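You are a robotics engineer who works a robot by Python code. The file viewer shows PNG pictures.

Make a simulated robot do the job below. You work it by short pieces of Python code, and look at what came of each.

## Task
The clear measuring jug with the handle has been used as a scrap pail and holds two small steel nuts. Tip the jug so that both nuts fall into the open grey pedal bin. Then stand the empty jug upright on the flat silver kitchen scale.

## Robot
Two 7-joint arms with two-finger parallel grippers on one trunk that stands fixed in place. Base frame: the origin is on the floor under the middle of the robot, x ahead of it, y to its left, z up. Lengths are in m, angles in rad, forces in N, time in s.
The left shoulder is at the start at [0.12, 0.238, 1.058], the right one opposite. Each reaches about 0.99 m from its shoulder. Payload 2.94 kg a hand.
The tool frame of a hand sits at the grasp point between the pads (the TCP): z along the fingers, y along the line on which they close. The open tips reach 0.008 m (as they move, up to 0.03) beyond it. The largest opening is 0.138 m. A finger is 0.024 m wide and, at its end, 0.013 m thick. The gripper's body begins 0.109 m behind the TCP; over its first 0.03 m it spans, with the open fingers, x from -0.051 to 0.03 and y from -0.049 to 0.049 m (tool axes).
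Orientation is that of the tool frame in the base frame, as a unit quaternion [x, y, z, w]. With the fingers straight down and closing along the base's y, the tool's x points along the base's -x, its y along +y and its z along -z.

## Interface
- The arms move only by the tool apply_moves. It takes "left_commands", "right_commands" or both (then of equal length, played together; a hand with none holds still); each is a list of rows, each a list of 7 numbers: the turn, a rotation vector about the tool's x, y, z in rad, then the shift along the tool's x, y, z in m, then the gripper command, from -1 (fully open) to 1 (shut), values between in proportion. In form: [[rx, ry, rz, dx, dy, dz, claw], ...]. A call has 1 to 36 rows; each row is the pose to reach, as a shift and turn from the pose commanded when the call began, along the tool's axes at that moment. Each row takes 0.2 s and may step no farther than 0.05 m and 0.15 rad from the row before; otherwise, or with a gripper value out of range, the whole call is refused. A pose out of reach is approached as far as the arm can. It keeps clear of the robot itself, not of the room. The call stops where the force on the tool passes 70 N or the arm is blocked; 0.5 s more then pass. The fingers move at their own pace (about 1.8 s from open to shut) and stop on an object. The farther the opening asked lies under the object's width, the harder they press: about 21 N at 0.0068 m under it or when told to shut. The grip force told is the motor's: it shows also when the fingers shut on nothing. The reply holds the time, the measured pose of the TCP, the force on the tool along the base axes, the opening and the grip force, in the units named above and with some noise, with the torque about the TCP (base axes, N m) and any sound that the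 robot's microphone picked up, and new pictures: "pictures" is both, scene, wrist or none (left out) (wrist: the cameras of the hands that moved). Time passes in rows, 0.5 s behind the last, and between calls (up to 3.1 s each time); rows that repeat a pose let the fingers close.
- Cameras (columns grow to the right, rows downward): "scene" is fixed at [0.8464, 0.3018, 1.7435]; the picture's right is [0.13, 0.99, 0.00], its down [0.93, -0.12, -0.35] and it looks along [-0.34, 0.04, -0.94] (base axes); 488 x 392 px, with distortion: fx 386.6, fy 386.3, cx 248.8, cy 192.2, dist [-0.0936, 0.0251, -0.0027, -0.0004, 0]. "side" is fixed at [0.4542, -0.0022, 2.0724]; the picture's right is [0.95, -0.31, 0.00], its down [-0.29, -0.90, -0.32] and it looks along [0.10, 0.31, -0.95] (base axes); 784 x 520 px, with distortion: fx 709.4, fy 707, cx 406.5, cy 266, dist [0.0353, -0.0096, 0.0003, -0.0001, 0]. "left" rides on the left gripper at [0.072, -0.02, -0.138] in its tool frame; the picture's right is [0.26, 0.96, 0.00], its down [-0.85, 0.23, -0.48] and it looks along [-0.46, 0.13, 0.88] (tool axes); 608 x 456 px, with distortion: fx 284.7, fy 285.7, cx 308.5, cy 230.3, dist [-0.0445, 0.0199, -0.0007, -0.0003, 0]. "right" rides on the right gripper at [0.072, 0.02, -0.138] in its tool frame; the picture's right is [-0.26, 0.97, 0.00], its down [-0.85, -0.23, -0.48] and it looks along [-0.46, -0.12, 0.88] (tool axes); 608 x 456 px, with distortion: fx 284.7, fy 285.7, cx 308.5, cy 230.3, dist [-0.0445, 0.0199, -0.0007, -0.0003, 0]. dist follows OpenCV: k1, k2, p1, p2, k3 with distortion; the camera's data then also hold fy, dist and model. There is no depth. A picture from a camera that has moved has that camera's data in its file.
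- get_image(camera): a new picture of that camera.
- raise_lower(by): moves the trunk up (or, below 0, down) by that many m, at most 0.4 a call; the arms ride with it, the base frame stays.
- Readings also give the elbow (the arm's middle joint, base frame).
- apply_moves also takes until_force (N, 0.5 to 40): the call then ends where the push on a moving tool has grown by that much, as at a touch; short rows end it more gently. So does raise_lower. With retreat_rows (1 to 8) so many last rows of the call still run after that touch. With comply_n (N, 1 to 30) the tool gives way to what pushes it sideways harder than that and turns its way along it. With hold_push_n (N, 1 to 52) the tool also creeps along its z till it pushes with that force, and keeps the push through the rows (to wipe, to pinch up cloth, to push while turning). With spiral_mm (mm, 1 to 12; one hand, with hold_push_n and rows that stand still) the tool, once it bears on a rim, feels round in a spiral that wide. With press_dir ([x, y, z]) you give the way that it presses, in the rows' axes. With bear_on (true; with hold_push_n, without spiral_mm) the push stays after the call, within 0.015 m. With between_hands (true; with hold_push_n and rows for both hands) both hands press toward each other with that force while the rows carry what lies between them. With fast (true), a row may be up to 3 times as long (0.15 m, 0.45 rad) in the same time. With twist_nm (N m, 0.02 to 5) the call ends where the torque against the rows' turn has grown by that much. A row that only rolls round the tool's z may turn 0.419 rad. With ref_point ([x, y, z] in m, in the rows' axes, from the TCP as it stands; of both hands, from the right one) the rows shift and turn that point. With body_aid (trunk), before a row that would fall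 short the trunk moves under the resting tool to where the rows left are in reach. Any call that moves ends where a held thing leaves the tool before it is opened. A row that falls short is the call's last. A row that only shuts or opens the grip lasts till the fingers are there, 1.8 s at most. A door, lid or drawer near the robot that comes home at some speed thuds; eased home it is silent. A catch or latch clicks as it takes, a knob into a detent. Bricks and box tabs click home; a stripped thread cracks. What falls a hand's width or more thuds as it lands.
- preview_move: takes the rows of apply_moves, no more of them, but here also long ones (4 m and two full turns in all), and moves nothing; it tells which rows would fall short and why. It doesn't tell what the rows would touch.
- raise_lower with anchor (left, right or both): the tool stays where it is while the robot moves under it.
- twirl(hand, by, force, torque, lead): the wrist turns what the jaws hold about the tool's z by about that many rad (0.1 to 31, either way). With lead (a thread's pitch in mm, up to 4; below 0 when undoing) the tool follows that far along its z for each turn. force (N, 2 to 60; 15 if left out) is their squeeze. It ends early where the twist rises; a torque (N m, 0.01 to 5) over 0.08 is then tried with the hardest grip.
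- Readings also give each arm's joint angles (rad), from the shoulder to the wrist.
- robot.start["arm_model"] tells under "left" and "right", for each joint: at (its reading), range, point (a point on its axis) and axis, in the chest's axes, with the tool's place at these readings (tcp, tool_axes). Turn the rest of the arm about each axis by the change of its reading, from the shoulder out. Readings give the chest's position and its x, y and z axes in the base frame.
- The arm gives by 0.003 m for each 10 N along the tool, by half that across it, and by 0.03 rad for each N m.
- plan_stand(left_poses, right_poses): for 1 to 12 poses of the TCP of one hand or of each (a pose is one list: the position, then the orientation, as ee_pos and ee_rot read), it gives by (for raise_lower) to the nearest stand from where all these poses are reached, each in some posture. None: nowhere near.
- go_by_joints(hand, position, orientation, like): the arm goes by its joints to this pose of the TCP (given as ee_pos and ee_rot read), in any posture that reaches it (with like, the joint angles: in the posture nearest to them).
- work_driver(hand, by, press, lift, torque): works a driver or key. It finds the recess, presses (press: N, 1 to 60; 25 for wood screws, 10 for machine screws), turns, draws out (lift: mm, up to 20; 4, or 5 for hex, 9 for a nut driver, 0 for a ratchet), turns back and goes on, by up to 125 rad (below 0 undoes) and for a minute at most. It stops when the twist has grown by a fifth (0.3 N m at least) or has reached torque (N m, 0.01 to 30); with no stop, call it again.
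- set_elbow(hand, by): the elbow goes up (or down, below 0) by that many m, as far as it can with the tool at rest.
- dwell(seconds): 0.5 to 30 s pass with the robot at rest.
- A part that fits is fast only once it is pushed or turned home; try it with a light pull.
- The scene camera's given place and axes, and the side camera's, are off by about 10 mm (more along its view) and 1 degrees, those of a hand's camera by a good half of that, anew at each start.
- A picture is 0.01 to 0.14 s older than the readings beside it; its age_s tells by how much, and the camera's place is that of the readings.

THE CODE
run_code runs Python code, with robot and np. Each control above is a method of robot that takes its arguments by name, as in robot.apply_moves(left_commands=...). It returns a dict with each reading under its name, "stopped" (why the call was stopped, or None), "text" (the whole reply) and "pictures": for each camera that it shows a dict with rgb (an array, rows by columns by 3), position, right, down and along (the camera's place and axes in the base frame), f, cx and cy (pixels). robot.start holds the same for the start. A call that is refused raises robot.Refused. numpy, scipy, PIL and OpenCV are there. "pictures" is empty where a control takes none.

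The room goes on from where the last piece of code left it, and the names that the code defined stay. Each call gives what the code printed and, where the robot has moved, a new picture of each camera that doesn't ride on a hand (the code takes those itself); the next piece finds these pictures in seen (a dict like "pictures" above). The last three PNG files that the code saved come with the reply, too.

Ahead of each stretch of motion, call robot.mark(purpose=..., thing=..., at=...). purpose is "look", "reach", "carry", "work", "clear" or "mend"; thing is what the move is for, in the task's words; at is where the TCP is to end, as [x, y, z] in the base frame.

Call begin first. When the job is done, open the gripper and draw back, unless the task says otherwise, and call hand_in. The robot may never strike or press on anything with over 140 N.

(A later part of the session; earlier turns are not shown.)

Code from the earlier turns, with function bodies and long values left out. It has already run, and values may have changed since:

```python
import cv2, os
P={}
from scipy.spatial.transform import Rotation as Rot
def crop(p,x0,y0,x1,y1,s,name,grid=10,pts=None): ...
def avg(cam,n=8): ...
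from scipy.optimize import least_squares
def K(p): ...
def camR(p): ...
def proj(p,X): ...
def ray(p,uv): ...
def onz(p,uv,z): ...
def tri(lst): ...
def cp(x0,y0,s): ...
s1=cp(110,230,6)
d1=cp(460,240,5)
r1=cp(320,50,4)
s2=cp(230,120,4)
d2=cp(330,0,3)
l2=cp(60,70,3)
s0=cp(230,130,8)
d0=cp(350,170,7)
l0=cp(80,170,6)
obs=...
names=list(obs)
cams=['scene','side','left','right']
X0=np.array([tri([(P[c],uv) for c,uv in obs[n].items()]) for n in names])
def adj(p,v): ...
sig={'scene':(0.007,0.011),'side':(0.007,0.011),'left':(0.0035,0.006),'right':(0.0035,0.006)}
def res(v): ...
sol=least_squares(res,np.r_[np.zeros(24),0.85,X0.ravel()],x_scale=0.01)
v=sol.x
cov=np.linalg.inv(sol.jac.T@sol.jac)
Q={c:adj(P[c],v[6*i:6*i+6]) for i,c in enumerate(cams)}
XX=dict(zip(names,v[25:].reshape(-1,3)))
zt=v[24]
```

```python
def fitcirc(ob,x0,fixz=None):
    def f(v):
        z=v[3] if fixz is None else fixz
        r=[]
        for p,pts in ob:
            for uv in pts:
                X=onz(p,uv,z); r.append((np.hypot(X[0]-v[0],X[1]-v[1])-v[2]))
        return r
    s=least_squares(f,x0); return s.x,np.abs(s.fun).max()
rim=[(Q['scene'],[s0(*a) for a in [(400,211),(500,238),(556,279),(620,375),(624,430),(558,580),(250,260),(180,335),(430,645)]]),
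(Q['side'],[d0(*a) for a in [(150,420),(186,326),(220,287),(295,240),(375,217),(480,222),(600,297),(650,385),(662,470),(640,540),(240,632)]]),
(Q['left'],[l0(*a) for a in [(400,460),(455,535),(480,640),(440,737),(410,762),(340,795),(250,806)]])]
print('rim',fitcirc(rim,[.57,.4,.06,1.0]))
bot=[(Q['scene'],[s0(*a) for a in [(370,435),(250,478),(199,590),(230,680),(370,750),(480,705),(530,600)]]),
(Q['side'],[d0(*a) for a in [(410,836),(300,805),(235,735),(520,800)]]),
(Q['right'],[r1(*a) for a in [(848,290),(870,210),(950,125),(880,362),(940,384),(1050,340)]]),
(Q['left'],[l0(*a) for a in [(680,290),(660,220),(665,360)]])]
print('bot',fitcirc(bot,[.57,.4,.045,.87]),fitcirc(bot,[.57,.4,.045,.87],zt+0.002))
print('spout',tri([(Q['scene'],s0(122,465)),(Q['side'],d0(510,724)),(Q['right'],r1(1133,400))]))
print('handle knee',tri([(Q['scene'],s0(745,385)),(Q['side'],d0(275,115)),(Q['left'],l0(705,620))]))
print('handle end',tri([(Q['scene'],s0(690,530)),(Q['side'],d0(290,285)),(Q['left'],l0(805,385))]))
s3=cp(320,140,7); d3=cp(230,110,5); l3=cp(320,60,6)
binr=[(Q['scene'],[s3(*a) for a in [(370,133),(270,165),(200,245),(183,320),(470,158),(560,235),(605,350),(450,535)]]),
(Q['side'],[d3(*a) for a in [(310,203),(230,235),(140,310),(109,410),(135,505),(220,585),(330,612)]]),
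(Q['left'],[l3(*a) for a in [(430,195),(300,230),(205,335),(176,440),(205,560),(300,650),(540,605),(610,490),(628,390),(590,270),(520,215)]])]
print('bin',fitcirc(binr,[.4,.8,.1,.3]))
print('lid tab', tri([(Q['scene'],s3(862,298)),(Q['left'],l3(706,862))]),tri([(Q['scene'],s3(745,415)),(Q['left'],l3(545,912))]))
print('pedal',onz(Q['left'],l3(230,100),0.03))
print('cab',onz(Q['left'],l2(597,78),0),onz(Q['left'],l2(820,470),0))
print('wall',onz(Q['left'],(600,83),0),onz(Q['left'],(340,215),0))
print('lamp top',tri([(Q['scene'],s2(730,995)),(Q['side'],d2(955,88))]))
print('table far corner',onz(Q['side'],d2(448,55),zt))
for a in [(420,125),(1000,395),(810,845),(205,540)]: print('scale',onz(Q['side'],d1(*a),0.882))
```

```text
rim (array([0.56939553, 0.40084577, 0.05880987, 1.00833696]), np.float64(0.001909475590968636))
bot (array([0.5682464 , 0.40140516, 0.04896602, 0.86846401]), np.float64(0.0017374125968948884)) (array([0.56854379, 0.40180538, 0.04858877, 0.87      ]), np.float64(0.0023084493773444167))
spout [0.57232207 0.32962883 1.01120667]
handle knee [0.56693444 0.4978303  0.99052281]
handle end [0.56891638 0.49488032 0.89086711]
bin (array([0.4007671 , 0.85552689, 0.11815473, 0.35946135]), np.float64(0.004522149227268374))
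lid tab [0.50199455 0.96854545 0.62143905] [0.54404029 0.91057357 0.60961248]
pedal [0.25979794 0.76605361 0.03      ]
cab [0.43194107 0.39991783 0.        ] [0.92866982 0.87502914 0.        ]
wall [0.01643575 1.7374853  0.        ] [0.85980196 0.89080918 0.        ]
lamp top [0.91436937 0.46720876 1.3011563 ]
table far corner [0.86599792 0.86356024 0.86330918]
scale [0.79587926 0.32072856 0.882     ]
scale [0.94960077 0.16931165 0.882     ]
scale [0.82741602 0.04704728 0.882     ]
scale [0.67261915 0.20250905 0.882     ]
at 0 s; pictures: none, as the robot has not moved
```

```python
from scipy.spatial.transform import Slerp
S=robot.start
AM=S['arm_model']['left']; qat=np.array(AM['at']); PT=np.array(AM['point']); AX=np.array(AM['axis']); AX/=np.linalg.norm(AX,axis=1)[:,None]; RG=np.array(AM['range'])
def chest(r): return np.array(r['chest position']),Rot.from_matrix(np.array(r['chest axes']).T).as_matrix()
CH=chest(S)
def fk(q,ch=None):
    cpos,R=ch or CH; R=R.copy(); t=cpos.copy(); pts=[];axs=[]
    for i in range(7):
        p=R@PT[i]+t; a=R@AX[i]; pts.append(p); axs.append(a)
        Ri=Rot.from_rotvec(a*(q[i]-qat[i])).as_matrix(); R=Ri@R; t=Ri@(t-p)+p
    return R@np.array(AM['tcp'])+t, Rot.from_matrix(R@np.array(AM['tool_axes']).T), np.array(pts),np.array(axs)
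q0=np.array(S['left_joint angles']); print(fk(q0)[0],fk(q0)[1].as_quat(),fk(q0)[2].round(3))
def ori(psi,phi,roll=0):
    psi,phi,roll=np.radians([psi,phi,roll])
    z=np.array([np.cos(psi)*np.cos(phi),np.sin(psi)*np.cos(phi),-np.sin(phi)]); y=np.array([-np.sin(psi),np.cos(psi),0])
    return Rot.from_matrix(np.c_[np.cross(y,z),y,z])*Rot.from_rotvec([0,0,roll])
def rows_from(p0,R0,path):
    return [list((R0.inv()*R).as_rotvec())+list(R0.inv().apply(np.array(p)-p0))+[float(g)] for p,R,g in path]
pS=np.array(S['left_ee_pos']); RS=Rot.from_quat(S['left_ee_rot'])
for psi,phi,tp in [(30,25,[.569,.401,.945]),(30,40,[.569,.401,.945]),(0,25,[.555,.494,.945])]:
    R=ori(psi,phi); tp=np.array(tp)
    r=robot.preview_move(left_commands=rows_from(pS,RS,[(tp-0.1*R.apply([0,0,1]),R,-1),(tp,R,-1)]))
    print(r)
# finger geometry from the left camera
def tool_pt(uv,y):
    p=P['left']; d=RS.inv().apply(ray(p,uv)); o=RS.inv().apply(p['position']-pS); return (o+d*(y-o[1])/d[1]).round(4)
for uv in [(433,229),(417,260),(467,263),(442,298),(471,272),(446,306),(523,329),(486,368)]: print(uv,tool_pt(uv,0.069))
```

```text
[0.387363   0.59700233 1.14396282] [ 7.37719297e-04  9.99999615e-01  6.78901786e-05 -4.69547788e-04] [[0.096 0.175 1.029]
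 [0.12  0.238 1.059]
 [0.219 0.246 1.11 ]
 [0.443 0.293 1.242]
 [0.466 0.389 1.301]
 [0.388 0.597 1.401]
 [0.387 0.597 1.346]]
{'stopped': None, 'text': 'left hand would fall short: row 1, 2 (row 1: joint 4 at its end (1 is at the shoulder); short by 0.066 m and 0.279 rad; another posture of the arm reaches the last pose; with body_aid the robot looks for a place from which the rows are in reach)', 'left hand would fall short': 'row 1, 2 (row 1: joint 4 at its end (1 is at the shoulder); short by 0.066 m and 0.279 rad; another posture of the arm reaches the last pose; with body_aid the robot looks for a place from which the rows are in reach)', 'pictures': {}}
{'stopped': None, 'text': 'every row is in reach', 'every row is in reach': '', 'pictures': {}}
{'stopped': None, 'text': 'every row is in reach', 'every row is in reach': '', 'pictures': {}}
(433, 229) [0.0142 0.069  0.0066]
(417, 260) [-0.0079  0.069   0.0059]
(467, 263) [ 0.0168  0.069  -0.0317]
(442, 298) [-0.0062  0.069  -0.0303]
(471, 272) [ 0.0155  0.069  -0.0368]
(446, 306) [-0.0066  0.069  -0.0356]
(523, 329) [ 0.017   0.069  -0.0712]
(486, 368) [-0.0052  0.069  -0.0705]
at 0 s; pictures: scene, side
```

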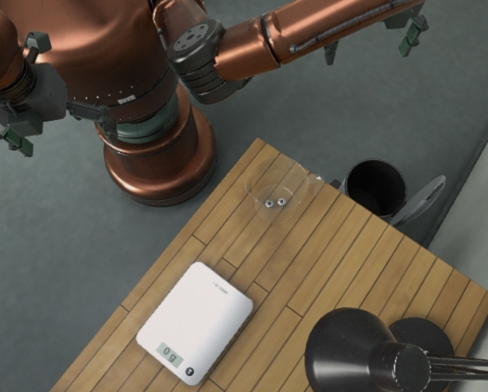

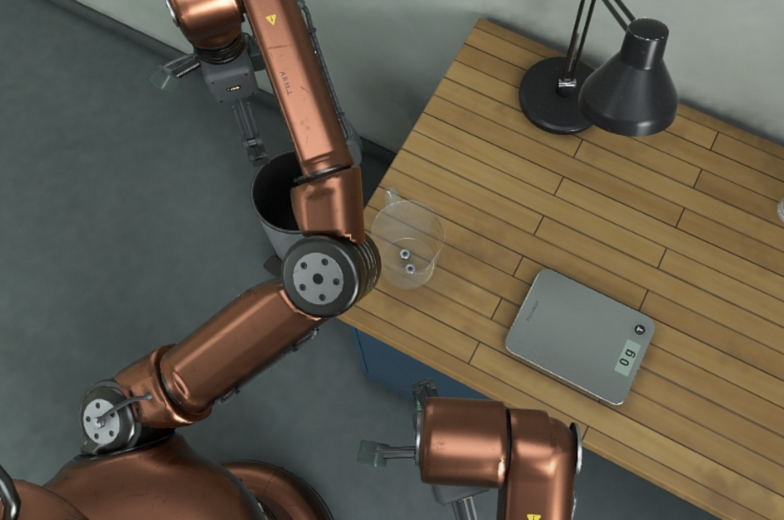

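```python
np.set_printoptions(suppress=True,linewidth=200)
def ik(q,p,R,ch=None,n=40,bias=0.0):
    q=q.copy()
    for it in range(n):
        pc,Rc,pts,axs=fk(q,ch); e=np.r_[p-pc,(R*Rc.inv()).as_rotvec()*0.3]
        if np.linalg.norm(e)<2e-4: break
        J=np.r_[np.cross(axs,pc-pts).T,axs.T*0.3]
        free=np.ones(7)
        for k in range(3):
            Jf=J*free; Ji=Jf.T@np.linalg.inv(Jf@Jf.T+1e-4*np.eye(6)); dq=Ji@e
            if bias and it==0:
                u=(q-RG.mean(1))/(RG[:,1]-RG[:,0])*2; dq+=free*((np.eye(7)-Ji@Jf)@(-bias*u**3))
            bad=((q+dq<RG[:,0])&(dq<0))|((q+dq>RG[:,1])&(dq>0))
            if not bad.any(): break
            free[bad]=0
        q=np.clip(q+dq*min(1,0.2/np.abs(dq).max()),RG[:,0],RG[:,1])
    return q,np.linalg.norm(e)
def sim(q,keys,ch=None,bias=0.0,verbose=True):
    for name,p,R in keys:
        p0,R0,_,_=fk(q,ch); p=np.array(p); n=int(max(np.linalg.norm(p-p0)/0.03,(R*R0.inv()).magnitude()/0.1))+1; em=0
        for s in np.linspace(0,1,n+1)[1:]:
            q,e=ik(q,p0+s*(p-p0),Rot.from_rotvec(s*(R*R0.inv()).as_rotvec())*R0,ch,bias=bias); em=max(em,e)
        pts=fk(q,ch)[2]
        if verbose: print(f"{name:8s}",p.round(3),q.round(2),'err %.3f'%em,'elb',pts[3].round(2),'wr',pts[5].round(2))
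    return q
JB=np.array([0.569,0.401,zt]); HJ=0.145
def Rz(a): return Rot.from_rotvec([0,0,np.radians(a)])
def hv(a): return np.array([np.cos(np.radians(a)),np.sin(np.radians(a)),0])
BIN=np.array([0.40,0.856,0.36]); SC=np.array([0.80,0.196,0.882])
def plan(psi,phi,tp,pour_az,yaw,yaw_sc):
    R=ori(psi,phi); tp=np.array(tp); keys=[('pre',tp-0.09*R.apply([0,0,1]),R),('grasp',tp,R),('lift',tp+[0,0,0.06],R)]
    lip=JB+[0,0,HJ]+0.062*hv(pour_az)
    def at(lp,yaw,t):
        D=Rz(yaw)*Rot.from_rotvec(hv(pour_az+90)*np.radians(t)); return lp+D.apply(tp-lip),D*R
    L=BIN-0.035*hv(pour_az+yaw)
    keys.append(('out',*at(L+[0,-0.08,0.66],yaw,0)))
    keys.append(('down',*at(L+[0,0,0.4],yaw,10)))
    for t,h in [(45,0.2),(90,0.06),(115,0.05),(135,0.05)]: keys.append((f't{t}',*at(L+[0,0,h],yaw,t)))
    keys.append(('t45',*at(L+[0,0,0.25],yaw,45)))
    keys.append(('up',*at(L+[0,-0.08,0.72],yaw,0)))
    keys.append(('mid',tp+[0.03,0.05,0.08],R))
    D=Rz(yaw_sc); keys.append(('scale',SC+D.apply(tp-JB),D*R))
    return keys
for a in [(28,35,[.569,.401,.945],-62,30,-35),(2,25,[.555,.494,.945],-88,60,-15)]:
    for b in [0,0.1]:
        print(a,b); sim(q0,plan(*a),bias=b)
```

```text
(28, 35, [0.569, 0.401, 0.945], -62, 30, -35) 0
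pre      [0.504 0.366 0.997] [ 2.07 -0.29  1.36  2.45 -1.19 -1.71 -1.19] err 0.058 elb [0.42 0.02 1.1 ] wr [0.31 0.34 1.17]
grasp    [0.569 0.401 0.945] [ 1.22 -0.36  0.69  2.41 -0.83 -1.78 -0.53] err 0.000 elb [0.38 0.06 0.84] wr [0.38 0.3  1.09]
lift     [0.569 0.401 1.005] [ 1.37 -0.25  0.67  2.35 -0.91 -1.92 -0.56] err 0.000 elb [0.42 0.08 0.88] wr [0.38 0.3  1.15]
out      [0.318 0.827 0.957] [ 1.23  0.69  1.45  2.01 -0.49 -1.8  -0.85] err 0.000 elb [0.42 0.44 0.92] wr [0.21 0.65 1.1 ]
down     [0.309 0.913 0.708] [ 0.93  0.47  1.79  1.7  -0.18 -1.2  -0.98] err 0.000 elb [0.36 0.4  0.79] wr [0.22 0.72 0.85]
t45      [0.295 0.922 0.559] [ 0.79  0.27  1.82  1.32 -0.37 -0.35 -1.13] err 0.000 elb [0.31 0.35 0.73] wr [0.27 0.69 0.66]
t90      [0.317 0.908 0.482] [ 0.72  0.53  2.26  0.36 -0.53  0.83 -1.98] err 0.000 elb [0.28 0.44 0.75] wr [0.33 0.65 0.48]
t115     [0.344 0.891 0.493] [ 0.39  0.56  0.26  0.46  1.56  1.19 -2.63] err 0.017 elb [0.21 0.44 0.73] wr [0.34 0.63 0.45]
t135     [0.37  0.875 0.499] [ 0.37  0.59 -0.04  0.46  1.67  1.34 -2.86] err 0.040 elb [0.2  0.44 0.72] wr [0.33 0.62 0.44]
t45      [0.295 0.922 0.609] [-0.18  0.61  0.74  1.56  2.83  0.94 -2.86] err 0.014 elb [-0.01  0.48  0.75] wr [0.28 0.68 0.7 ]
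up       [0.318 0.827 1.017] [ 0.41  0.8   1.03  2.15  2.83  1.9  -2.86] err 0.174 elb [0.2  0.53 0.79] wr [0.37 0.57 1.1 ]
mid      [0.599 0.451 1.025] [ 0.81  0.39  0.39  2.39  2.83  1.97 -2.95] err 0.103 elb [0.35 0.36 0.76] wr [0.45 0.28 1.09]
scale    [0.8   0.196 0.964] [ 1.06  0.07  0.1   1.89  2.83  1.71 -2.95] err 0.115 elb [0.41 0.21 0.8 ] wr [0.59 0.1  1.08]
(28, 35, [0.569, 0.401, 0.945], -62, 30, -35) 0.1
pre      [0.504 0.366 0.997] [ 1.91 -0.3   1.18  2.46 -1.17 -1.8  -1.09] err 0.052 elb [0.43 0.03 1.05] wr [0.32 0.33 1.17]
grasp    [0.569 0.401 0.945] [ 1.26 -0.39  0.73  2.41 -0.85 -1.76 -0.56] err 0.000 elb [0.38 0.05 0.85] wr [0.38 0.3  1.09]
lift     [0.569 0.401 1.005] [ 1.4  -0.27  0.7   2.35 -0.93 -1.89 -0.59] err 0.000 elb [0.42 0.07 0.89] wr [0.38 0.3  1.15]
out      [0.318 0.827 0.957] [ 1.42  0.7   1.52  1.98 -0.62 -1.7  -1.03] err 0.000 elb [0.44 0.42 0.98] wr [0.21 0.65 1.1 ]
down     [0.309 0.913 0.708] [ 1.07  0.55  1.92  1.68 -0.24 -1.17 -1.17] err 0.000 elb [0.39 0.41 0.84] wr [0.22 0.72 0.85]
t45      [0.295 0.922 0.559] [ 0.82  0.29  1.87  1.33 -0.31 -0.36 -1.26] err 0.000 elb [0.32 0.35 0.74] wr [0.27 0.69 0.66]
t90      [0.317 0.908 0.482] [ 0.71  0.51  2.14  0.39 -0.39  0.8  -2.  ] err 0.000 elb [0.28 0.43 0.75] wr [0.33 0.65 0.48]
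t115     [0.344 0.891 0.493] [ 0.39  0.56  0.26  0.46  1.56  1.19 -2.63] err 0.017 elb [0.21 0.44 0.73] wr [0.34 0.63 0.45]
t135     [0.37  0.875 0.499] [ 0.37  0.59 -0.04  0.46  1.67  1.34 -2.86] err 0.040 elb [0.2  0.44 0.72] wr [0.33 0.62 0.44]
t45      [0.295 0.922 0.609] [-0.19  0.63  0.72  1.56  2.84  0.95 -2.84] err 0.013 elb [-0.01  0.48  0.76] wr [0.28 0.68 0.7 ]
up       [0.318 0.827 1.017] [ 0.39  0.8   1.02  2.15  2.84  1.9  -2.84] err 0.176 elb [0.19 0.53 0.79] wr [0.37 0.57 1.1 ]
mid      [0.599 0.451 1.025] [ 0.82  0.41  0.37  2.39  2.84  2.01 -2.93] err 0.102 elb [0.35 0.37 0.77] wr [0.45 0.28 1.1 ]
scale    [0.8   0.196 0.964] [ 1.05  0.08  0.08  1.89  2.84  1.71 -2.93] err 0.116 elb [0.41 0.22 0.8 ] wr [0.58 0.1  1.08]
(2, 25, [0.555, 0.494, 0.945], -88, 60, -15) 0
pre      [0.473 0.491 0.983] [ 2.32  0.45  1.81  2.38 -1.08 -1.92 -2.21] err 0.000 elb [0.44 0.25 1.25] wr [0.24 0.48 1.09]
grasp    [0.555 0.494 0.945] [ 2.27  0.34  2.    2.27 -0.87 -1.74 -2.1 ] err 0.000 elb [0.46 0.21 1.23] wr [0.32 0.49 1.05]
lift     [0.555 0.494 1.005] [ 2.38  0.3   1.89  2.23 -0.98 -1.71 -1.99] err 0.000 elb [0.43 0.19 1.26] wr [0.32 0.49 1.11]
out      [0.227 0.856 0.957] [ 2.15  1.06  1.71  1.98 -0.76 -1.33 -1.81] err 0.000 elb [0.37 0.47 1.22] wr [0.12 0.65 1.07]
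down     [0.219 0.94  0.725] [ 1.62  1.36  2.54  1.61 -0.4  -1.12 -2.33] err 0.000 elb [0.3  0.57 1.09] wr [0.13 0.73 0.83]
t45      [0.227 0.936 0.625] [ 1.19  0.81  2.56  1.6   0.28 -0.92 -2.66] err 0.000 elb [0.38 0.48 0.9 ] wr [0.19 0.69 0.7 ]
t90      [0.308 0.893 0.575] [ 0.54  0.1   1.54  1.44  1.12  0.14 -2.99] err 0.000 elb [0.23 0.3  0.68] wr [0.29 0.64 0.58]
t115     [0.371 0.859 0.578] [ 0.41  0.14  1.12  1.21  0.88  0.6  -2.97] err 0.000 elb [0.19 0.32 0.67] wr [0.35 0.61 0.53]
t135     [0.422 0.832 0.565] [ 0.47  0.21  1.01  0.89  0.62  0.87 -3.  ] err 0.000 elb [0.22 0.34 0.68] wr [0.38 0.59 0.49]
t45      [0.227 0.936 0.675] [ 1.2   0.69  2.35  1.7   0.18 -0.89 -2.38] err 0.000 elb [0.4  0.44 0.89] wr [0.19 0.69 0.75]
up       [0.227 0.856 1.017] [ 2.02  0.98  1.56  1.96 -0.8  -1.45 -1.56] err 0.000 elb [0.4  0.45 1.19] wr [0.12 0.65 1.13]
mid      [0.585 0.544 1.025] [ 2.17  0.32  1.73  2.06 -0.86 -1.83 -1.75] err 0.000 elb [0.47 0.21 1.2 ] wr [0.35 0.54 1.13]
scale    [0.811 0.289 0.964] [ 2.18 -0.21  1.98  1.78 -0.63 -1.36 -1.47] err 0.000 elb [0.43 0.03 1.12] wr [0.58 0.34 1.07]
(2, 25, [0.555, 0.494, 0.945], -88, 60, -15) 0.1
pre      [0.473 0.491 0.983] [ 2.4   0.48  1.85  2.37 -1.12 -1.84 -2.27] err 0.000 elb [0.42 0.25 1.28] wr [0.24 0.48 1.09]
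grasp    [0.555 0.494 0.945] [ 2.33  0.39  2.04  2.26 -0.9  -1.68 -2.15] err 0.000 elb [0.44 0.22 1.25] wr [0.32 0.49 1.05]
lift     [0.555 0.494 1.005] [ 2.42  0.33  1.92  2.23 -1.01 -1.67 -2.02] err 0.000 elb [0.42 0.19 1.27] wr [0.32 0.49 1.11]
out      [0.227 0.856 0.957] [ 2.11  1.05  1.71  1.99 -0.75 -1.36 -1.78] err 0.000 elb [0.38 0.47 1.21] wr [0.12 0.65 1.07]
down     [0.219 0.94  0.725] [ 1.51  1.23  2.48  1.63 -0.33 -1.17 -2.16] err 0.000 elb [0.34 0.55 1.05] wr [0.13 0.73 0.83]
t45      [0.227 0.936 0.625] [ 1.1   0.64  2.4   1.61  0.29 -0.84 -2.41] err 0.000 elb [0.38 0.44 0.85] wr [0.19 0.69 0.7 ]
t90      [0.308 0.893 0.575] [ 0.61  0.11  1.59  1.38  0.72  0.15 -2.66] err 0.000 elb [0.25 0.3  0.69] wr [0.29 0.64 0.58]
t115     [0.371 0.859 0.578] [ 0.56  0.12  1.36  1.13  0.44  0.55 -2.7 ] err 0.000 elb [0.24 0.3  0.68] wr [0.35 0.61 0.53]
t135     [0.422 0.832 0.565] [ 0.59  0.2   1.28  0.81  0.26  0.86 -2.84] err 0.000 elb [0.26 0.33 0.69] wr [0.38 0.59 0.49]
t45      [0.227 0.936 0.675] [ 0.91  0.4   2.01  1.7   0.11 -0.75 -1.78] err 0.000 elb [0.35 0.38 0.77] wr [0.19 0.69 0.75]
up       [0.227 0.856 1.017] [ 1.38  0.91  1.53  2.02 -0.47 -1.78 -1.08] err 0.000 elb [0.4  0.49 1.  ] wr [0.12 0.65 1.13]
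mid      [0.585 0.544 1.025] [ 1.98  0.27  1.58  2.09 -0.7  -1.99 -1.58] err 0.000 elb [0.49 0.21 1.13] wr [0.35 0.54 1.13]
scale    [0.811 0.289 0.964] [ 2.   -0.29  1.73  1.8  -0.52 -1.46 -1.3 ] err 0.000 elb [0.43 0.03 1.06] wr [0.58 0.34 1.07]
at 0 s; pictures: none, as the robot has not moved
```

```python
rng=np.random.default_rng(0)
def allsol(p,R,N=120,ch=None):
    out=[]
    for i in range(N):
        q,e=ik(rng.uniform(RG[:,0],RG[:,1]),np.array(p),R,ch,n=70)
        if e<1e-3 and all(np.abs(q-o).max()>0.35 for o in out): out.append(q)
    return sorted(out,key=lambda q:(q[5]>0,q[2]))
def show(p,R,N=100):
    for q in allsol(p,R,N): print('  ',q.round(2),'elb',fk(q)[2][3].round(2),'margin %.2f'%np.minimum(q-RG[:,0],RG[:,1]-q).min())
R=ori(25,35); tp=np.array([.569,.401,.945])
print('body pre'); show(tp-0.075*R.apply([0,0,1]),R)
print('body grasp'); show(tp,R)
R=ori(2,20); tp=np.array([.555,.494,.945])
print('handle grasp'); show(tp,R)
print('pour'); show([0.35,0.88,0.5],ori(60,15,135))
```

```text
body pre
code9:17: RuntimeWarning: divide by zero encountered in scalar divide
  q=np.clip(q+dq*min(1,0.2/np.abs(dq).max()),RG[:,0],RG[:,1])
   [ 0.99  1.86 -0.27  2.49 -1.97  1.56 -1.64] elb [0.17 0.6  1.15] margin 0.02
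   [ 0.43  2.51  0.01  2.45 -1.86  0.94 -1.36] elb [0.1  0.47 1.33] margin 0.05
   [-0.39  1.95  1.05  2.42 -1.98  1.49 -1.62] elb [0.16 0.59 1.18] margin 0.09
body grasp
   [ 2.26  1.84 -1.86  2.41 -2.21  1.34 -1.58] elb [0.18 0.59 1.18] margin 0.10
   [ 1.29  1.83 -0.81  2.4  -2.16  1.4  -1.64] elb [0.19 0.6  1.15] margin 0.12
   [ 0.58  1.41  0.13  2.38 -2.3   1.75 -1.97] elb [0.22 0.6  0.99] margin 0.13
   [-1.15  1.99  1.57  2.29 -2.19  1.34 -1.62] elb [0.18 0.59 1.17] margin 0.00
handle grasp
   [ 1.96  2.39 -2.24  2.41 -0.18 -0.39  1.72] elb [-0.02  0.59  1.11] margin 0.10
   [ 0.83  2.37 -1.3   2.28 -0.97 -0.45  2.93] elb [0.05 0.54 1.26] margin 0.07
   [-0.33  1.09  0.57  2.51  0.59 -0.87  0.76] elb [0.   0.59 0.89] margin 0.01
   [-1.05  1.46  0.85  2.37 -0.03 -0.47  1.64] elb [-0.01  0.61  1.09] margin 0.10
   [ 1.94  2.38 -1.84  2.3  -2.33  0.37 -2.17] elb [-0.01  0.59  1.12] margin 0.19
   [ 1.38  2.33 -1.36  2.38 -2.77  0.36 -1.52] elb [0.02 0.57 1.2 ] margin 0.10
   [-0.87  1.42  1.09  2.22 -2.21  0.5  -2.34] elb [-0.01  0.61  1.07] margin 0.28
pour
   [ 0.81  1.21 -2.55  1.17 -0.09 -1.2   1.19] elb [0.25 0.57 0.91] margin 0.02
   [ 0.43  1.32 -1.81  1.12 -0.37 -1.13  0.9 ] elb [0.17 0.6  0.91] margin 0.75
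   [ 0.23  1.3  -1.46  1.09 -0.5  -1.08  0.78] elb [0.13 0.6  0.9 ] margin 0.93
   [-0.06  1.18 -0.85  1.04 -0.75 -0.94  0.57] elb [0.06 0.59 0.87] margin 1.01
   [-0.21  0.85 -0.11  0.98 -1.2  -0.65  0.3 ] elb [0.   0.53 0.8 ] margin 0.94
   [ 0.21  0.19  1.08  1.19 -0.04 -0.04 -2.22] elb [0.12 0.34 0.67] margin 0.59
   [ 0.25  0.17  1.17  1.29  0.43 -0.15 -2.76] elb [0.13 0.34 0.66] margin 0.25
   [ 0.67  0.22  1.93  1.35  0.82 -0.65  2.48] elb [0.27 0.34 0.7 ] margin 0.52
   [-0.24  0.75  0.26  1.33  2.32  0.58  2.71] elb [-0.01  0.51  0.78] margin 0.30
   [ 0.26  0.19  1.22  1.03 -0.87  0.14 -1.49] elb [0.13 0.34 0.67] margin 0.59
   [ 0.44  0.18  1.64  0.99 -1.48  0.38 -1.23] elb [0.19 0.34 0.67] margin 0.58
at 0 s; pictures: none, as the robot has not moved
```

```python
import warnings; warnings.filterwarnings('ignore')
def manifold(q,p,R,step=0.15,n=40):
    q,e=ik(np.array(q,float),p,R,n=100); out=[q]
    for sgn in (1,-1):
        qq=q.copy(); prev=None
        for i in range(n):
            pc,Rc,pts,axs=fk(qq); J=np.r_[np.cross(axs,pc-pts).T,axs.T]; nv=np.linalg.svd(J)[2][-1]
            if prev is None: nv*=sgn*np.sign(nv[1])
            elif nv@prev<0: nv=-nv
            prev=nv; qn=qq+step*nv
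            if (qn<RG[:,0]).any() or (qn>RG[:,1]).any(): break
            qq,e=ik(qn,p,R)
            out=out+[qq] if sgn>0 else [qq]+out
    return out
def jpath(qa,qb,n=21):
    return [fk(qa+(qb-qa)*s) for s in np.linspace(0,1,n)]
def jstat(qa,qb):
    pa=jpath(qa,qb); T=np.array([a[0] for a in pa]); L=np.linalg.norm(np.diff(T,axis=0),axis=1).sum()
    A=sum((pa[i+1][1]*pa[i][1].inv()).magnitude() for i in range(len(pa)-1))
    u=T[-1]-T[0]; s=np.clip((T-T[0])@u/(u@u),0,1); dev=np.linalg.norm(T-T[0]-s[:,None]*u,axis=1).max()
    return 'len %.2f rot %.2f dev %.2f minz %.3f maxx %.2f'%(L,A,dev,T[:,2].min(),T[:,0].max())
for tp,R in [([.46,.53,1.02],ori(0,35)),([.47,.495,.98],ori(2,20)),([.43,.57,1.08],ori(0,55))]:
    tp=np.array(tp); print(tp)
    for seed in ([-0.3,1.3,0.5,2.3,0.2,-0.8,1.2],[1.9,2.3,-2.2,2.3,-0.2,-0.5,1.7],[2.2,0.6,1.5,2,-1.2,-1.9,-2]):
        for q in manifold(seed,tp,R)[::3]:
            print('  ',q.round(2),'e %.3f'%np.linalg.norm(fk(q)[0]-tp),'elb',fk(q)[2][3].round(2),jstat(q0,q))
        print()
```

```text
5  2.3  -1.66  2.32  0.47 -0.23  1.37] e 0.139 elb [0.02 0.58 1.18] len 2.00 rot 6.60 dev 0.60 minz 0.955 maxx 0.68
   [ 1.21  2.31 -1.5   2.26 -0.11 -0.17  2.  ] e 0.138 elb [0.03 0.57 1.21] len 1.99 rot 7.08 dev 0.59 minz 0.956 maxx 0.67
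   [ 1.34  2.31 -1.58  2.   -0.35  0.27  2.15] e 0.129 elb [0.03 0.57 1.2 ] len 2.08 rot 7.42 dev 0.62 minz 0.960 maxx 0.69
   [ 1.54  2.29 -1.64  1.88 -0.63  0.5   2.39] e 0.120 elb [0.02 0.58 1.17] len 2.14 rot 7.71 dev 0.65 minz 0.975 maxx 0.68
   [ 1.64  2.28 -1.61  1.81 -0.75  0.67  2.55] e 0.111 elb [0.03 0.58 1.17] len 2.16 rot 7.85 dev 0.67 minz 0.995 maxx 0.67
   [ 1.76  2.27 -1.65  1.81 -0.88  0.73  2.68] e 0.110 elb [0.03 0.59 1.15] len 2.19 rot 7.99 dev 0.69 minz 0.997 maxx 0.67
   [ 1.68  2.26 -1.55  1.82 -0.95  0.76  2.8 ] e 0.109 elb [0.03 0.59 1.16] len 2.18 rot 8.05 dev 0.68 minz 1.003 maxx 0.67
   [ 1.81  2.23 -1.51  1.79 -1.06  0.96  2.89] e 0.097 elb [0.04 0.59 1.15] len 2.19 rot 8.16 dev 0.70 minz 1.031 maxx 0.65
   [ 1.76  2.23 -1.44  1.79 -1.09  0.97  2.95] e 0.099 elb [0.04 0.59 1.16] len 2.18 rot 8.17 dev 0.70 minz 1.035 maxx 0.65

   [ 2.23  0.45  1.6   2.17 -1.23 -1.99 -2.01] e 0.000 elb [0.45 0.26 1.23] len 0.16 rot 1.00 dev 0.01 minz 1.020 maxx 0.46
   [ 2.49  0.49  1.74  2.16 -1.37 -1.7  -2.1 ] e 0.000 elb [0.4  0.25 1.31] len 0.16 rot 1.00 dev 0.02 minz 1.020 maxx 0.46
   [ 2.76  0.57  1.86  2.15 -1.49 -1.4  -2.15] e 0.000 elb [0.32 0.26 1.38] len 0.17 rot 0.99 dev 0.03 minz 1.020 maxx 0.46

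[0.47  0.495 0.98 ]
   [-0.12  0.86  1.03  2.44  1.29 -1.28  0.2 ] e 0.058 elb [0.03 0.55 0.82] len 0.80 rot 2.94 dev 0.29 minz 0.988 maxx 0.50
   [-0.03  0.83  1.03  2.44  1.29 -1.36  0.18] e 0.059 elb [0.05 0.54 0.8 ] len 0.75 rot 2.80 dev 0.28 minz 0.988 maxx 0.50
   [ 0.05  0.79  1.04  2.43  1.28 -1.45  0.15] e 0.060 elb [0.08 0.53 0.79] len 0.71 rot 2.67 dev 0.27 minz 0.988 maxx 0.50
   [-0.05  0.84  1.03  2.43  1.31 -1.34  0.17] e 0.061 elb [0.05 0.55 0.81] len 0.76 rot 2.82 dev 0.29 minz 0.988 maxx 0.51
   [ 0.03  0.81  1.04  2.42  1.3  -1.43  0.15] e 0.062 elb [0.07 0.54 0.79] len 0.72 rot 2.69 dev 0.27 minz 0.989 maxx 0.51
   [-0.07  0.86  1.04  2.42  1.32 -1.32  0.17] e 0.063 elb [0.04 0.55 0.81] len 0.78 rot 2.85 dev 0.29 minz 0.989 maxx 0.51
   [ 0.01  0.82  1.04  2.41  1.31 -1.41  0.15] e 0.064 elb [0.06 0.54 0.8 ] len 0.73 rot 2.72 dev 0.28 minz 0.989 maxx 0.51
   [ 0.09  0.78  1.05  2.4   1.3  -1.5   0.12] e 0.066 elb [0.09 0.53 0.78] len 0.69 rot 2.59 dev 0.27 minz 0.989 maxx 0.51
   [-0.01  0.84  1.04  2.4   1.33 -1.39  0.14] e 0.066 elb [0.06 0.54 0.8 ] len 0.74 rot 2.74 dev 0.28 minz 0.989 maxx 0.51
   [ 0.08  0.8   1.05  2.39  1.31 -1.48  0.12] e 0.068 elb [0.09 0.54 0.79] len 0.70 rot 2.61 dev 0.27 minz 0.989 maxx 0.51
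   [-0.03  0.85  1.04  2.39  1.34 -1.37  0.14] e 0.068 elb [0.05 0.55 0.81] len 0.75 rot 2.76 dev 0.29 minz 0.990 maxx 0.51
   [ 0.06  0.81  1.05  2.38  1.33 -1.46  0.12] e 0.069 elb [0.08 0.54 0.79] len 0.71 rot 2.63 dev 0.27 minz 0.989 maxx 0.51
   [-0.12  0.95  0.44  2.36  0.41 -0.82  0.77] e 0.138 elb [0.04 0.56 0.83] len 0.91 rot 3.83 dev 0.25 minz 0.948 maxx 0.60
   [-0.26  1.12  0.36  2.32  0.14 -0.63  1.09] e 0.139 elb [0.02 0.59 0.89] len 1.07 rot 4.48 dev 0.28 minz 0.945 maxx 0.61
   [-0.37  1.1   0.31  2.27 -0.27 -0.44  1.42] e 0.124 elb [-0.01  0.58  0.89] len 1.10 rot 4.99 dev 0.28 minz 0.933 maxx 0.60
   [-0.44  1.05  0.4   2.21 -0.24 -0.24  1.37] e 0.115 elb [-0.03  0.58  0.89] len 1.08 rot 5.00 dev 0.28 minz 0.930 maxx 0.58
   [-0.65  0.87  0.83  2.14 -1.08  0.41  2.27] e 0.045 elb [-0.12  0.53  0.9 ] len 1.09 rot 5.93 dev 0.31 minz 0.949 maxx 0.50
   [-0.46  0.72  0.97  2.14 -1.35  0.73  2.46] e 0.048 elb [-0.09  0.51  0.83] len 1.04 rot 5.94 dev 0.30 minz 0.949 maxx 0.48
   [-0.29  0.59  1.05  2.18 -1.52  0.94  2.52] e 0.051 elb [-0.06  0.48  0.77] len 1.00 rot 5.85 dev 0.29 minz 0.944 maxx 0.48
   [ 0.01  0.38  1.17  2.26 -1.78  1.26  2.55] e 0.049 elb [0.04 0.42 0.7 ] len 0.94 rot 5.65 dev 0.26 minz 0.937 maxx 0.49
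   [ 0.4   0.52  1.28  2.39 -2.04  1.84  2.93] e 0.000 elb [0.19 0.45 0.72] len 1.11 rot 6.07 dev 0.30 minz 0.980 maxx 0.50

   [ 0.84  2.37 -1.49  2.36 -1.13 -0.69  2.98] e 0.071 elb [0.05 0.55 1.25] len 1.80 rot 7.95 dev 0.52 minz 0.927 maxx 0.60
   [ 1.19  2.36 -1.76  2.37 -1.12 -0.58  2.85] e 0.068 elb [0.01 0.56 1.21] len 1.86 rot 7.97 dev 0.56 minz 0.928 maxx 0.60
   [ 1.08  2.36 -1.67  2.46 -0.87 -0.68  2.62] e 0.067 elb [0.02 0.56 1.23] len 1.82 rot 7.64 dev 0.54 minz 0.936 maxx 0.59
   [ 0.98  2.34 -1.58  2.46 -0.86 -0.72  2.64] e 0.072 elb [0.04 0.56 1.23] len 1.80 rot 7.58 dev 0.53 minz 0.935 maxx 0.60
   [ 1.11  2.32 -1.66  2.43 -0.84 -0.64  2.6 ] e 0.077 elb [0.03 0.56 1.22] len 1.84 rot 7.58 dev 0.55 minz 0.936 maxx 0.61
   [ 1.09  2.31 -1.53  2.31 -0.88 -0.45  2.72] e 0.096 elb [0.04 0.56 1.22] len 1.89 rot 7.69 dev 0.56 minz 0.944 maxx 0.63
   [ 1.18  2.29 -1.58  2.33 -0.74 -0.44  2.56] e 0.102 elb [0.04 0.57 1.21] len 1.90 rot 7.53 dev 0.57 minz 0.949 maxx 0.64
   [ 1.54  2.29 -1.82  2.25 -0.28 -0.18  2.  ] e 0.116 elb [0.02 0.58 1.17] len 2.03 rot 7.21 dev 0.62 minz 0.953 maxx 0.66
   [ 1.59  2.3  -1.83  2.3   0.02 -0.21  1.7 ] e 0.115 elb [0.02 0.58 1.17] len 2.03 rot 6.97 dev 0.62 minz 0.958 maxx 0.66
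   [ 1.56  2.31 -1.85  2.41 -0.15 -0.4   1.86] e 0.100 elb [0.01 0.58 1.17] len 1.98 rot 7.03 dev 0.61 minz 0.954 maxx 0.64
   [ 1.32  2.32 -1.69  2.44 -0.44 -0.5   2.22] e 0.090 elb [0.02 0.57 1.2 ] len 1.91 rot 7.25 dev 0.58 minz 0.959 maxx 0.63
   [ 1.15  2.31 -1.72  2.51 -0.75 -0.74  2.46] e 0.073 elb [0.03 0.57 1.21] len 1.81 rot 7.42 dev 0.54 minz 0.935 maxx 0.60

   [ 2.32  0.54  1.86  2.39 -1.03 -1.98 -2.31] e 0.000 elb [0.44 0.28 1.26] len 0.22 rot 1.34 dev 0.02 minz 0.980 maxx 0.47
   [ 2.57  0.67  1.95  2.37 -1.15 -1.72 -2.48] e 0.000 elb [0.37 0.31 1.33] len 0.22 rot 1.33 dev 0.03 minz 0.980 maxx 0.47
   [ 2.84  0.81  2.    2.36 -1.23 -1.43 -2.61] e 0.000 elb [0.29 0.35 1.38] len 0.24 rot 1.31 dev 0.05 minz 0.980 maxx 0.47

[0.43 0.57 1.08]
   [-0.05  1.39  1.27  2.17  1.71 -1.95  0.45] e 0.000 elb [0.09 0.62 0.99] len 0.85 rot 2.70 dev 0.30 minz 0.982 maxx 0.43
   [-0.41  1.43  1.46  2.16  1.76 -1.76  0.42] e 0.000 elb [0.04 0.62 1.03] len 1.03 rot 2.92 dev 0.36 minz 0.945 maxx 0.43
   [-0.76  1.44  1.67  2.16  1.82 -1.59  0.39] e 0.000 elb [-0.    0.61  1.08] len 1.22 rot 3.15 dev 0.42 minz 0.908 maxx 0.43
   [-1.11  1.42  1.87  2.16  1.89 -1.41  0.34] e 0.000 elb [-0.03  0.59  1.12] len 1.41 rot 3.37 dev 0.47 minz 0.871 maxx 0.43

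   [ 1.65  2.48 -1.22  1.85 -1.03  1.24  2.97] e 0.000 elb [-0.05  0.55  1.18] len 2.17 rot 8.36 dev 0.71 minz 1.080 maxx 0.56
   [ 1.34  2.24 -1.42  1.5  -0.58  1.11  2.53] e 0.137 elb [0.05 0.58 1.19] len 2.13 rot 7.76 dev 0.64 minz 0.987 maxx 0.70
   [ 1.11  2.26 -1.42  1.97 -0.4   0.15  2.26] e 0.213 elb [0.05 0.57 1.21] len 2.04 rot 7.26 dev 0.59 minz 0.941 maxx 0.71
   [ 1.67  2.27 -1.96  2.26 -0.16 -0.27  1.97] e 0.216 elb [0.02 0.59 1.15] len 2.05 rot 7.11 dev 0.62 minz 0.938 maxx 0.67
   [ 1.9   2.3  -2.12  2.3   0.06 -0.4   1.7 ] e 0.207 elb [0.02 0.59 1.12] len 2.04 rot 6.81 dev 0.63 minz 0.951 maxx 0.66
   [ 2.11  2.44 -1.3   2.22  1.91 -1.46  0.3 ] e 0.000 elb [-0.03  0.58  1.11] len 1.48 rot 4.57 dev 0.55 minz 1.080 maxx 0.47
   [ 2.45  2.42 -1.51  2.23  1.81 -1.63  0.35] e 0.000 elb [0.01 0.6  1.06] len 1.45 rot 4.46 dev 0.56 minz 1.080 maxx 0.44
   [ 2.8   2.43 -1.72  2.23  1.72 -1.8   0.38] e 0.000 elb [0.05 0.6  1.02] len 1.43 rot 4.34 dev 0.57 minz 1.080 maxx 0.43

   [ 2.95  0.54  1.92  1.86 -2.07 -1.21 -1.62] e 0.000 elb [0.26 0.24 1.41] len 0.11 rot 0.61 dev 0.03 minz 1.080 maxx 0.43
   [ 2.71  0.49  1.76  1.84 -1.87 -1.46 -1.73] e 0.000 elb [0.34 0.24 1.37] len 0.09 rot 0.62 dev 0.01 minz 1.080 maxx 0.43
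   [ 2.46  0.47  1.58  1.84 -1.69 -1.73 -1.79] e 0.000 elb [0.4  0.24 1.31] len 0.08 rot 0.62 dev 0.01 minz 1.080 maxx 0.43
   [ 2.21  0.49  1.4   1.84 -1.52 -2.   -1.8 ] e 0.000 elb [0.45 0.27 1.23] len 0.08 rot 0.62 dev 0.01 minz 1.080 maxx 0.43
at 0 s; pictures: none, as the robot has not moved
```

```python
KX=[np.array([[0,-a[2],a[1]],[a[2],0,-a[0]],[-a[1],a[0],0]]) for a in AX]; KX2=[k@k for k in KX]
TA=Rot.from_matrix(np.array(AM['tool_axes']).T).as_matrix(); TC=np.array(AM['tcp'])
def fk(q,ch=None):
    t,R=ch or CH; pts=np.empty((7,3));axs=np.empty((7,3))
    for i in range(7):
        p=R@PT[i]+t; pts[i]=p; axs[i]=R@AX[i]; d=q[i]-qat[i]
        R=R@(np.eye(3)+np.sin(d)*KX[i]+(1-np.cos(d))*KX2[i]); t=p-R@PT[i]
    return R@TC+t, Rot.from_matrix(R@TA), pts,axs
def manifold(q,p,R,step=0.15,n=60):
    q,e=ik(np.array(q,float),p,R,n=100)
    if e>1e-3: return []
    out=[q]
    for sgn in (1,-1):
        qq=q.copy(); prev=None
        for i in range(n):
            pc,Rc,pts,axs=fk(qq); J=np.r_[np.cross(axs,pc-pts).T,axs.T]; nv=np.linalg.svd(J)[2][-1]
            if prev is None: nv*=sgn*np.sign(nv[1])
            elif nv@prev<0: nv=-nv
            prev=nv; qn=qq+step*nv
            if (qn<RG[:,0]).any() or (qn>RG[:,1]).any(): break
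            qq,e=ik(qn,p,R)
            if e>1e-3: break
            out=out+[qq] if sgn>0 else [qq]+out
    return out
def allman(p,R,N=40):
    ms=[]
    for i in range(N):
        q,e=ik(rng.uniform(RG[:,0],RG[:,1]),np.array(p),R,n=70)
        if e<1e-3 and all(np.abs(np.array(m)-q).max(1).min()>0.2 for m in ms): ms.append(manifold(q,np.array(p),R))
    return ms
keys=plan(2,20,[.555,.494,.945],-88,50,-15)
for nm,p,R in keys:
    if nm in('down','t90','t135'):
        print(nm,p.round(3))
        for m in allman(p,R):
            for q in m[::max(1,len(m)//5)]: print('  ',q.round(2),fk(q)[2][3].round(2))
            print()
```

```text
down [0.237 0.97  0.725]
   [-1.12  1.93 -0.18  1.6   2.62  0.97 -0.07] [0.13 0.61 1.13]
   [-0.7   1.93 -0.6   1.62  2.61  0.97 -0.07] [0.13 0.61 1.13]
   [-0.27  1.93 -1.02  1.64  2.59  0.97 -0.07] [0.13 0.61 1.13]
   [ 0.15  1.93 -1.45  1.65  2.57  0.97 -0.07] [0.13 0.61 1.13]
   [ 0.58  1.93 -1.87  1.65  2.55  0.97 -0.08] [0.13 0.61 1.13]
   [ 1.    1.93 -2.29  1.64  2.53  0.97 -0.08] [0.13 0.61 1.13]

   [-0.7   0.85  0.83  1.36 -2.24  0.18 -2.97] [-0.13  0.53  0.9 ]
   [-0.72  0.87  0.82  1.37 -2.33  0.17 -2.85] [-0.13  0.53  0.91]
   [-0.74  0.89  0.81  1.38 -2.41  0.17 -2.73] [-0.13  0.53  0.92]
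   [-0.75  0.91  0.81  1.39 -2.5   0.18 -2.61] [-0.13  0.54  0.93]
   [-0.77  0.92  0.8   1.41 -2.59  0.18 -2.5 ] [-0.13  0.54  0.94]
   [-0.79  0.94  0.79  1.42 -2.68  0.19 -2.38] [-0.13  0.54  0.95]
   [-0.81  0.96  0.78  1.44 -2.77  0.2  -2.26] [-0.13  0.55  0.95]
   [-0.82  0.98  0.77  1.45 -2.86  0.22 -2.15] [-0.13  0.55  0.96]

   [-1.07  1.37  0.22  1.31 -1.09 -0.52  2.99] [-0.06  0.59  1.07]
   [-0.73  0.88  0.57  1.38 -0.75 -0.17  1.93] [-0.13  0.53  0.91]
   [-0.54  0.69  0.73  1.55  0.12 -0.31  0.77] [-0.12  0.49  0.83]
   [-0.08  0.45  1.22  1.65  0.6  -0.73 -0.33] [0.01 0.44 0.72]
   [ 0.67  0.59  1.94  1.61  0.37 -1.25 -1.2 ] [0.26 0.46 0.76]
   [ 1.25  1.19  2.54  1.45 -0.24 -1.34 -2.07] [0.32 0.56 1.  ]

   [ 2.94  1.95  1.8   1.26 -0.83 -0.94 -2.77] [0.11 0.61 1.12]
   [ 2.84  1.95  1.91  1.26 -0.84 -0.93 -2.78] [0.11 0.61 1.12]
   [ 2.73  1.95  2.01  1.26 -0.84 -0.93 -2.78] [0.11 0.61 1.12]
   [ 2.63  1.96  2.12  1.26 -0.85 -0.93 -2.78] [0.11 0.61 1.12]
   [ 2.53  1.96  2.23  1.27 -0.86 -0.93 -2.79] [0.11 0.61 1.12]
   [ 2.43  1.96  2.34  1.27 -0.87 -0.92 -2.79] [0.11 0.61 1.12]
   [ 2.33  1.97  2.45  1.27 -0.88 -0.92 -2.8 ] [0.11 0.61 1.12]
   [ 2.23  1.98  2.56  1.28 -0.89 -0.91 -2.81] [0.1  0.61 1.12]

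   [ 0.9   1.9  -2.47  1.37 -0.83 -0.96 -2.76] [0.12 0.61 1.12]
   [ 0.48  1.91 -2.04  1.38 -0.82 -0.96 -2.77] [0.12 0.61 1.12]
   [ 0.06  1.91 -1.61  1.39 -0.8  -0.95 -2.78] [0.12 0.61 1.12]
   [-0.37  1.91 -1.19  1.39 -0.79 -0.95 -2.79] [0.11 0.61 1.12]
   [-0.78  1.9  -0.76  1.37 -0.78 -0.94 -2.8 ] [0.11 0.61 1.12]

   [-1.    1.19  0.6   1.57  2.81  0.4  -1.23] [-0.1   0.58  1.03]
   [-1.03  1.23  0.57  1.58  2.75  0.43 -1.12] [-0.09  0.58  1.05]
   [-1.06  1.28  0.54  1.59  2.69  0.47 -1.  ] [-0.08  0.59  1.06]
   [-1.1   1.34  0.5   1.59  2.65  0.52 -0.89] [-0.06  0.59  1.07]
   [-1.13  1.39  0.46  1.6   2.61  0.57 -0.78] [-0.05  0.6   1.08]

t90 [0.316 0.908 0.575]
   [ 0.1   0.25  1.21  1.15 -2.82 -0.22  1.46] [0.07 0.37 0.67]
   [-0.07  0.42  0.73  1.02 -1.93 -0.51  0.98] [0.02 0.42 0.7 ]
   [-0.21  0.79  0.01  1.01 -1.19 -0.93  0.99] [-0.    0.51  0.78]
   [-0.07  1.18 -0.82  1.09 -0.59 -1.27  1.27] [0.06 0.59 0.87]
   [ 0.4   1.34 -1.74  1.19 -0.16 -1.42  1.59] [0.16 0.6  0.91]

   [-0.03  0.33  0.84  1.43  1.84  0.41 -3.  ] [0.03 0.39 0.69]
   [-0.18  0.56  0.49  1.41  2.    0.71 -2.8 ] [-0.01  0.46  0.74]
   [-0.24  0.83  0.14  1.38  2.2   0.99 -2.59] [-0.01  0.53  0.8 ]
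   [-0.19  1.08 -0.24  1.35  2.43  1.2  -2.37] [0.03 0.58 0.86]
   [-0.01  1.26 -0.68  1.32  2.64  1.34 -2.17] [0.09 0.6  0.89]
   [ 0.25  1.34 -1.14  1.29  2.82  1.41 -1.99] [0.14 0.6  0.91]

   [ 0.17  0.2   1.34  1.29  2.81 -0.11  2.  ] [0.09 0.35 0.67]
   [ 0.18  0.19  1.35  1.34  2.59 -0.08  2.2 ] [0.1  0.35 0.67]
   [ 0.19  0.19  1.34  1.37  2.38 -0.04  2.41] [0.1  0.35 0.67]
   [ 0.2   0.18  1.32  1.4   2.17 -0.01  2.62] [0.1  0.34 0.67]
   [0.19 0.18 1.28 1.42 1.97 0.04 2.83] [0.1  0.34 0.67]

   [ 0.36  0.14  1.45  1.43  1.29 -0.09 -2.98] [0.17 0.32 0.67]
   [ 0.34  0.15  1.32  1.37  0.7   0.05 -2.34] [0.16 0.33 0.67]
   [ 0.4   0.16  1.36  1.24  0.05  0.15 -1.75] [0.18 0.33 0.67]
   [ 0.51  0.18  1.59  1.1  -0.62  0.3  -1.25] [0.22 0.33 0.68]
   [ 0.69  0.25  2.02  1.02 -1.27  0.54 -0.96] [0.28 0.34 0.71]

t135 [0.417 0.829 0.565]
   [ 0.21  0.25  1.06  0.91 -2.86 -0.7   0.69] [0.12 0.36 0.67]
   [ 0.09  0.46  0.47  0.78 -2.11 -0.92  0.44] [0.09 0.43 0.7 ]
   [ 0.07  0.72 -0.21  0.76 -1.41 -1.2   0.39] [0.09 0.49 0.74]
   [ 0.2   0.95 -0.94  0.82 -0.78 -1.46  0.5 ] [0.13 0.54 0.79]
   [ 0.49  1.07 -1.71  0.93 -0.22 -1.63  0.72] [0.2  0.55 0.83]
   [ 0.83  1.   -2.48  1.05  0.31 -1.67  1.02] [0.28 0.53 0.85]

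   [ 0.89  0.34  2.47  0.76 -1.45  1.09 -2.07] [0.33 0.35 0.75]
   [ 0.79  0.23  2.09  0.79 -1.05  0.93 -2.11] [0.31 0.33 0.72]
   [ 0.67  0.16  1.72  0.85 -0.64  0.79 -2.23] [0.27 0.31 0.7 ]
   [ 0.54  0.13  1.4   0.93 -0.21  0.68 -2.41] [0.23 0.31 0.68]
   [ 0.4   0.13  1.12  1.03  0.23  0.62 -2.65] [0.19 0.31 0.67]
   [ 0.27  0.18  0.86  1.12  0.67  0.63 -2.9 ] [0.15 0.33 0.67]

   [ 0.36  0.14  1.42  1.05  2.83 -0.62  1.  ] [0.16 0.33 0.67]
   [ 0.46  0.11  1.61  1.12  2.5  -0.63  1.2 ] [0.2  0.31 0.67]
   [ 0.58  0.11  1.82  1.17  2.18 -0.69  1.37] [0.24 0.3  0.68]
   [ 0.72  0.15  2.06  1.2   1.88 -0.82  1.49] [0.28 0.3  0.7 ]
   [ 0.86  0.24  2.33  1.21  1.61 -0.99  1.53] [0.32 0.32 0.73]
at 0 s; pictures: none, as the robot has not moved
```

```python
C0=XX['JC0']; U=XX['JL14']-C0; U[2]=0; U/=np.linalg.norm(U); W=np.array([U[1],-U[0],0])
def dtable(X):
    X=np.atleast_2d(X)-C0
    return np.sqrt(np.minimum(X@U,0)**2+np.minimum(X@W,0)**2+np.maximum(X[:,2],0)**2)
def clear(q,ch=None):
    p,R,pts,axs=fk(q,ch); s=np.linspace(0,1,12)[:,None]
    w5=pts[4]+axs[4]*((pts[5]-pts[4])@axs[4])
    ch_=[pts[1],pts[3],pts[4],w5,pts[5],pts[6]]
    return min(dtable(a+s*(b-a)).min() for a,b in zip(ch_[:-1],ch_[1:]))
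tp=np.array([.556,.493,.945]); 
for phi,yaw in [(15,20),(15,35)]:
    R=ori(2,phi); lip=JB+[0,0,HJ]+0.07*hv(-88)
    def at(lp,yaw,t):
        D=Rz(yaw)*Rot.from_rotvec(hv(2)*np.radians(t)); return lp+D.apply(tp-lip),D*R
    L=BIN-0.035*hv(-88+yaw)-0.01*hv(35)
    keys=[('pre',tp-0.075*R.apply([0,0,1]),R),('grasp',tp,R),('lift',tp+[0,0,.05],R),('out',*at(L+[0,-0.12,0.68],yaw,0)),('d1',*at(L+[-0.03,-0.02,0.5],yaw,0)),('d2',*at(L+[-0.03,-0.02,0.35],yaw,15)),('t45',*at(L+[0,0,0.2],yaw,45)),('t70',*at(L+[0,0,0.11],yaw,70)),('t90',*at(L+[0,0,0.07],yaw,90)),('t115',*at(L+[0,0,0.06],yaw,115)),('t135',*at(L+[0,0,0.06],yaw,135))]
    q=q0.copy(); print(phi,yaw)
    for k in keys:
        q=sim(q,[k]); m=manifold(q,k[1],k[2])
        print('           clear %.3f'%clear(q),'worst %.3f'%min([clear(a) for a in m] or [-1]))
    print(robot.preview_move(left_commands=rows_from(pS,RS,[(k[1],k[2],0.6) for k in keys]))['text'])
```

```text
15 20
pre      [0.484 0.49  0.964] [ 2.34  0.62  2.    2.4  -0.95 -1.97 -2.44] err 0.000 elb [0.43 0.31 1.27] wr [0.24 0.48 1.03]
           clear 0.204 worst 0.204
grasp    [0.556 0.493 0.945] [ 2.35  0.53  2.16  2.29 -0.79 -1.79 -2.35] err 0.000 elb [0.44 0.27 1.26] wr [0.31 0.48 1.01]
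           clear 0.159 worst 0.159
lift     [0.556 0.493 0.995] [ 2.46  0.48  2.05  2.29 -0.87 -1.73 -2.25] err 0.000 elb [0.41 0.25 1.29] wr [0.31 0.48 1.06]
           clear 0.203 worst 0.203
out      [0.309 0.91  0.977] [ 2.19  1.46  1.83  1.31 -0.9  -1.7  -1.95] err 0.000 elb [0.26 0.56 1.2 ] wr [0.08 0.82 1.04]
           clear 0.328 worst 0.250
d1       [0.279 1.01  0.797] [ 2.81  2.27  2.47  0.34 -2.1  -1.13 -1.86] err 0.000 elb [0.07 0.61 1.02] wr [0.05 0.92 0.86]
           clear 0.344 worst 0.342
d2       [0.275 1.02  0.691] [ 2.96  2.41  2.49  0.24 -2.25 -1.04 -2.15] err 0.035 elb [0.07 0.6  0.97] wr [0.05 0.9  0.79]
           clear 0.333 worst -1.000
t45      [0.31  1.027 0.63 ] [ 2.96  2.44  2.49  0.33 -2.11 -0.92 -2.82] err 0.073 elb [0.07 0.59 0.96] wr [0.06 0.87 0.75]
           clear 0.332 worst -1.000
t70      [0.327 0.986 0.601] [ 2.96  2.46  2.49  0.37 -2.16 -0.92 -3.  ] err 0.129 elb [0.07 0.59 0.95] wr [0.06 0.86 0.73]
           clear 0.332 worst -1.000
t90      [0.346 0.938 0.592] [ 2.96  2.46  2.49  0.36 -2.23 -0.96 -3.  ] err 0.224 elb [0.07 0.59 0.95] wr [0.06 0.86 0.73]
           clear 0.332 worst -1.000
t115     [0.374 0.869 0.594] [ 2.97  2.45  2.49  0.35 -2.31 -1.02 -3.  ] err 0.355 elb [0.07 0.59 0.95] wr [0.05 0.87 0.74]
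           clear 0.331 worst -1.000
t135     [0.396 0.814 0.58 ] [ 2.97  2.29  2.49  0.35 -2.57 -1.02 -3.  ] err 0.447 elb [0.09 0.61 1.  ] wr [0.07 0.91 0.84]
           clear 0.335 worst -1.000
left hand would fall short: row 6, 7, 8, 9, 10, 11 (row 6: joint 1, 3 at its end (1 is at the shoulder); short by 0.068 m and 0.175 rad; another posture of the arm reaches the last pose; with body_aid the robot looks for a place from which the rows are in reach)
15 35
pre      [0.484 0.49  0.964] [ 2.34  0.62  2.    2.4  -0.95 -1.97 -2.44] err 0.000 elb [0.43 0.31 1.27] wr [0.24 0.48 1.03]
           clear 0.204 worst 0.204
grasp    [0.556 0.493 0.945] [ 2.35  0.53  2.16  2.29 -0.79 -1.79 -2.35] err 0.000 elb [0.44 0.27 1.26] wr [0.31 0.48 1.01]
           clear 0.159 worst 0.159
lift     [0.556 0.493 0.995] [ 2.46  0.48  2.05  2.29 -0.87 -1.73 -2.25] err 0.000 elb [0.41 0.25 1.29] wr [0.31 0.48 1.06]
           clear 0.203 worst 0.203
out      [0.265 0.882 0.977] [ 2.26  1.34  1.72  1.67 -0.82 -1.65 -2.02] err 0.000 elb [0.29 0.53 1.22] wr [0.07 0.73 1.04]
           clear 0.330 worst 0.200
d1       [0.235 0.982 0.797] [ 2.19  1.98  2.47  1.02 -1.23 -1.16 -2.27] err 0.000 elb [0.1  0.61 1.12] wr [0.04 0.83 0.86]
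           clear 0.346 worst 0.346
d2       [0.229 0.991 0.691] [ 2.61  2.32  2.52  0.75 -1.57 -0.9  -2.63] err 0.000 elb [0.03 0.6  1.02] wr [0.04 0.83 0.76]
           clear 0.351 worst 0.345
t45      [0.267 1.    0.63 ] [ 2.95  2.54  2.56  0.38 -1.92 -0.79 -2.98] err 0.034 elb [0.06 0.58 0.93] wr [0.07 0.84 0.69]
           clear 0.331 worst -1.000
t70      [0.294 0.964 0.601] [ 2.95  2.54  2.56  0.36 -2.14 -0.82 -2.98] err 0.147 elb [0.06 0.58 0.93] wr [0.05 0.84 0.7 ]
           clear 0.331 worst -1.000
t90      [0.325 0.923 0.592] [ 2.95  2.54  2.56  0.33 -2.24 -0.87 -2.98] err 0.246 elb [0.06 0.58 0.93] wr [0.04 0.84 0.7 ]
           clear 0.331 worst -1.000
t115     [0.37  0.863 0.594] [ 2.95  2.38  2.56  0.32 -2.5  -0.89 -2.98] err 0.357 elb [0.08 0.6  0.98] wr [0.06 0.9  0.8 ]
           clear 0.334 worst -1.000
t135     [0.405 0.816 0.58 ] [ 2.97  1.85  2.57  1.78 -2.82  0.93 -3.  ] err 0.288 elb [0.15 0.6  1.16] wr [0.29 0.63 0.84]
           clear 0.198 worst -1.000
left hand would fall short: row 7, 8, 9, 10, 11 (row 7: joint 1, 7 at its end (1 is at the shoulder); short by 0.03 m and 0.227 rad; another posture of the arm reaches the last pose; with body_aid the robot looks for a place from which the rows are in reach)
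at 0 s; pictures: scene, side
```

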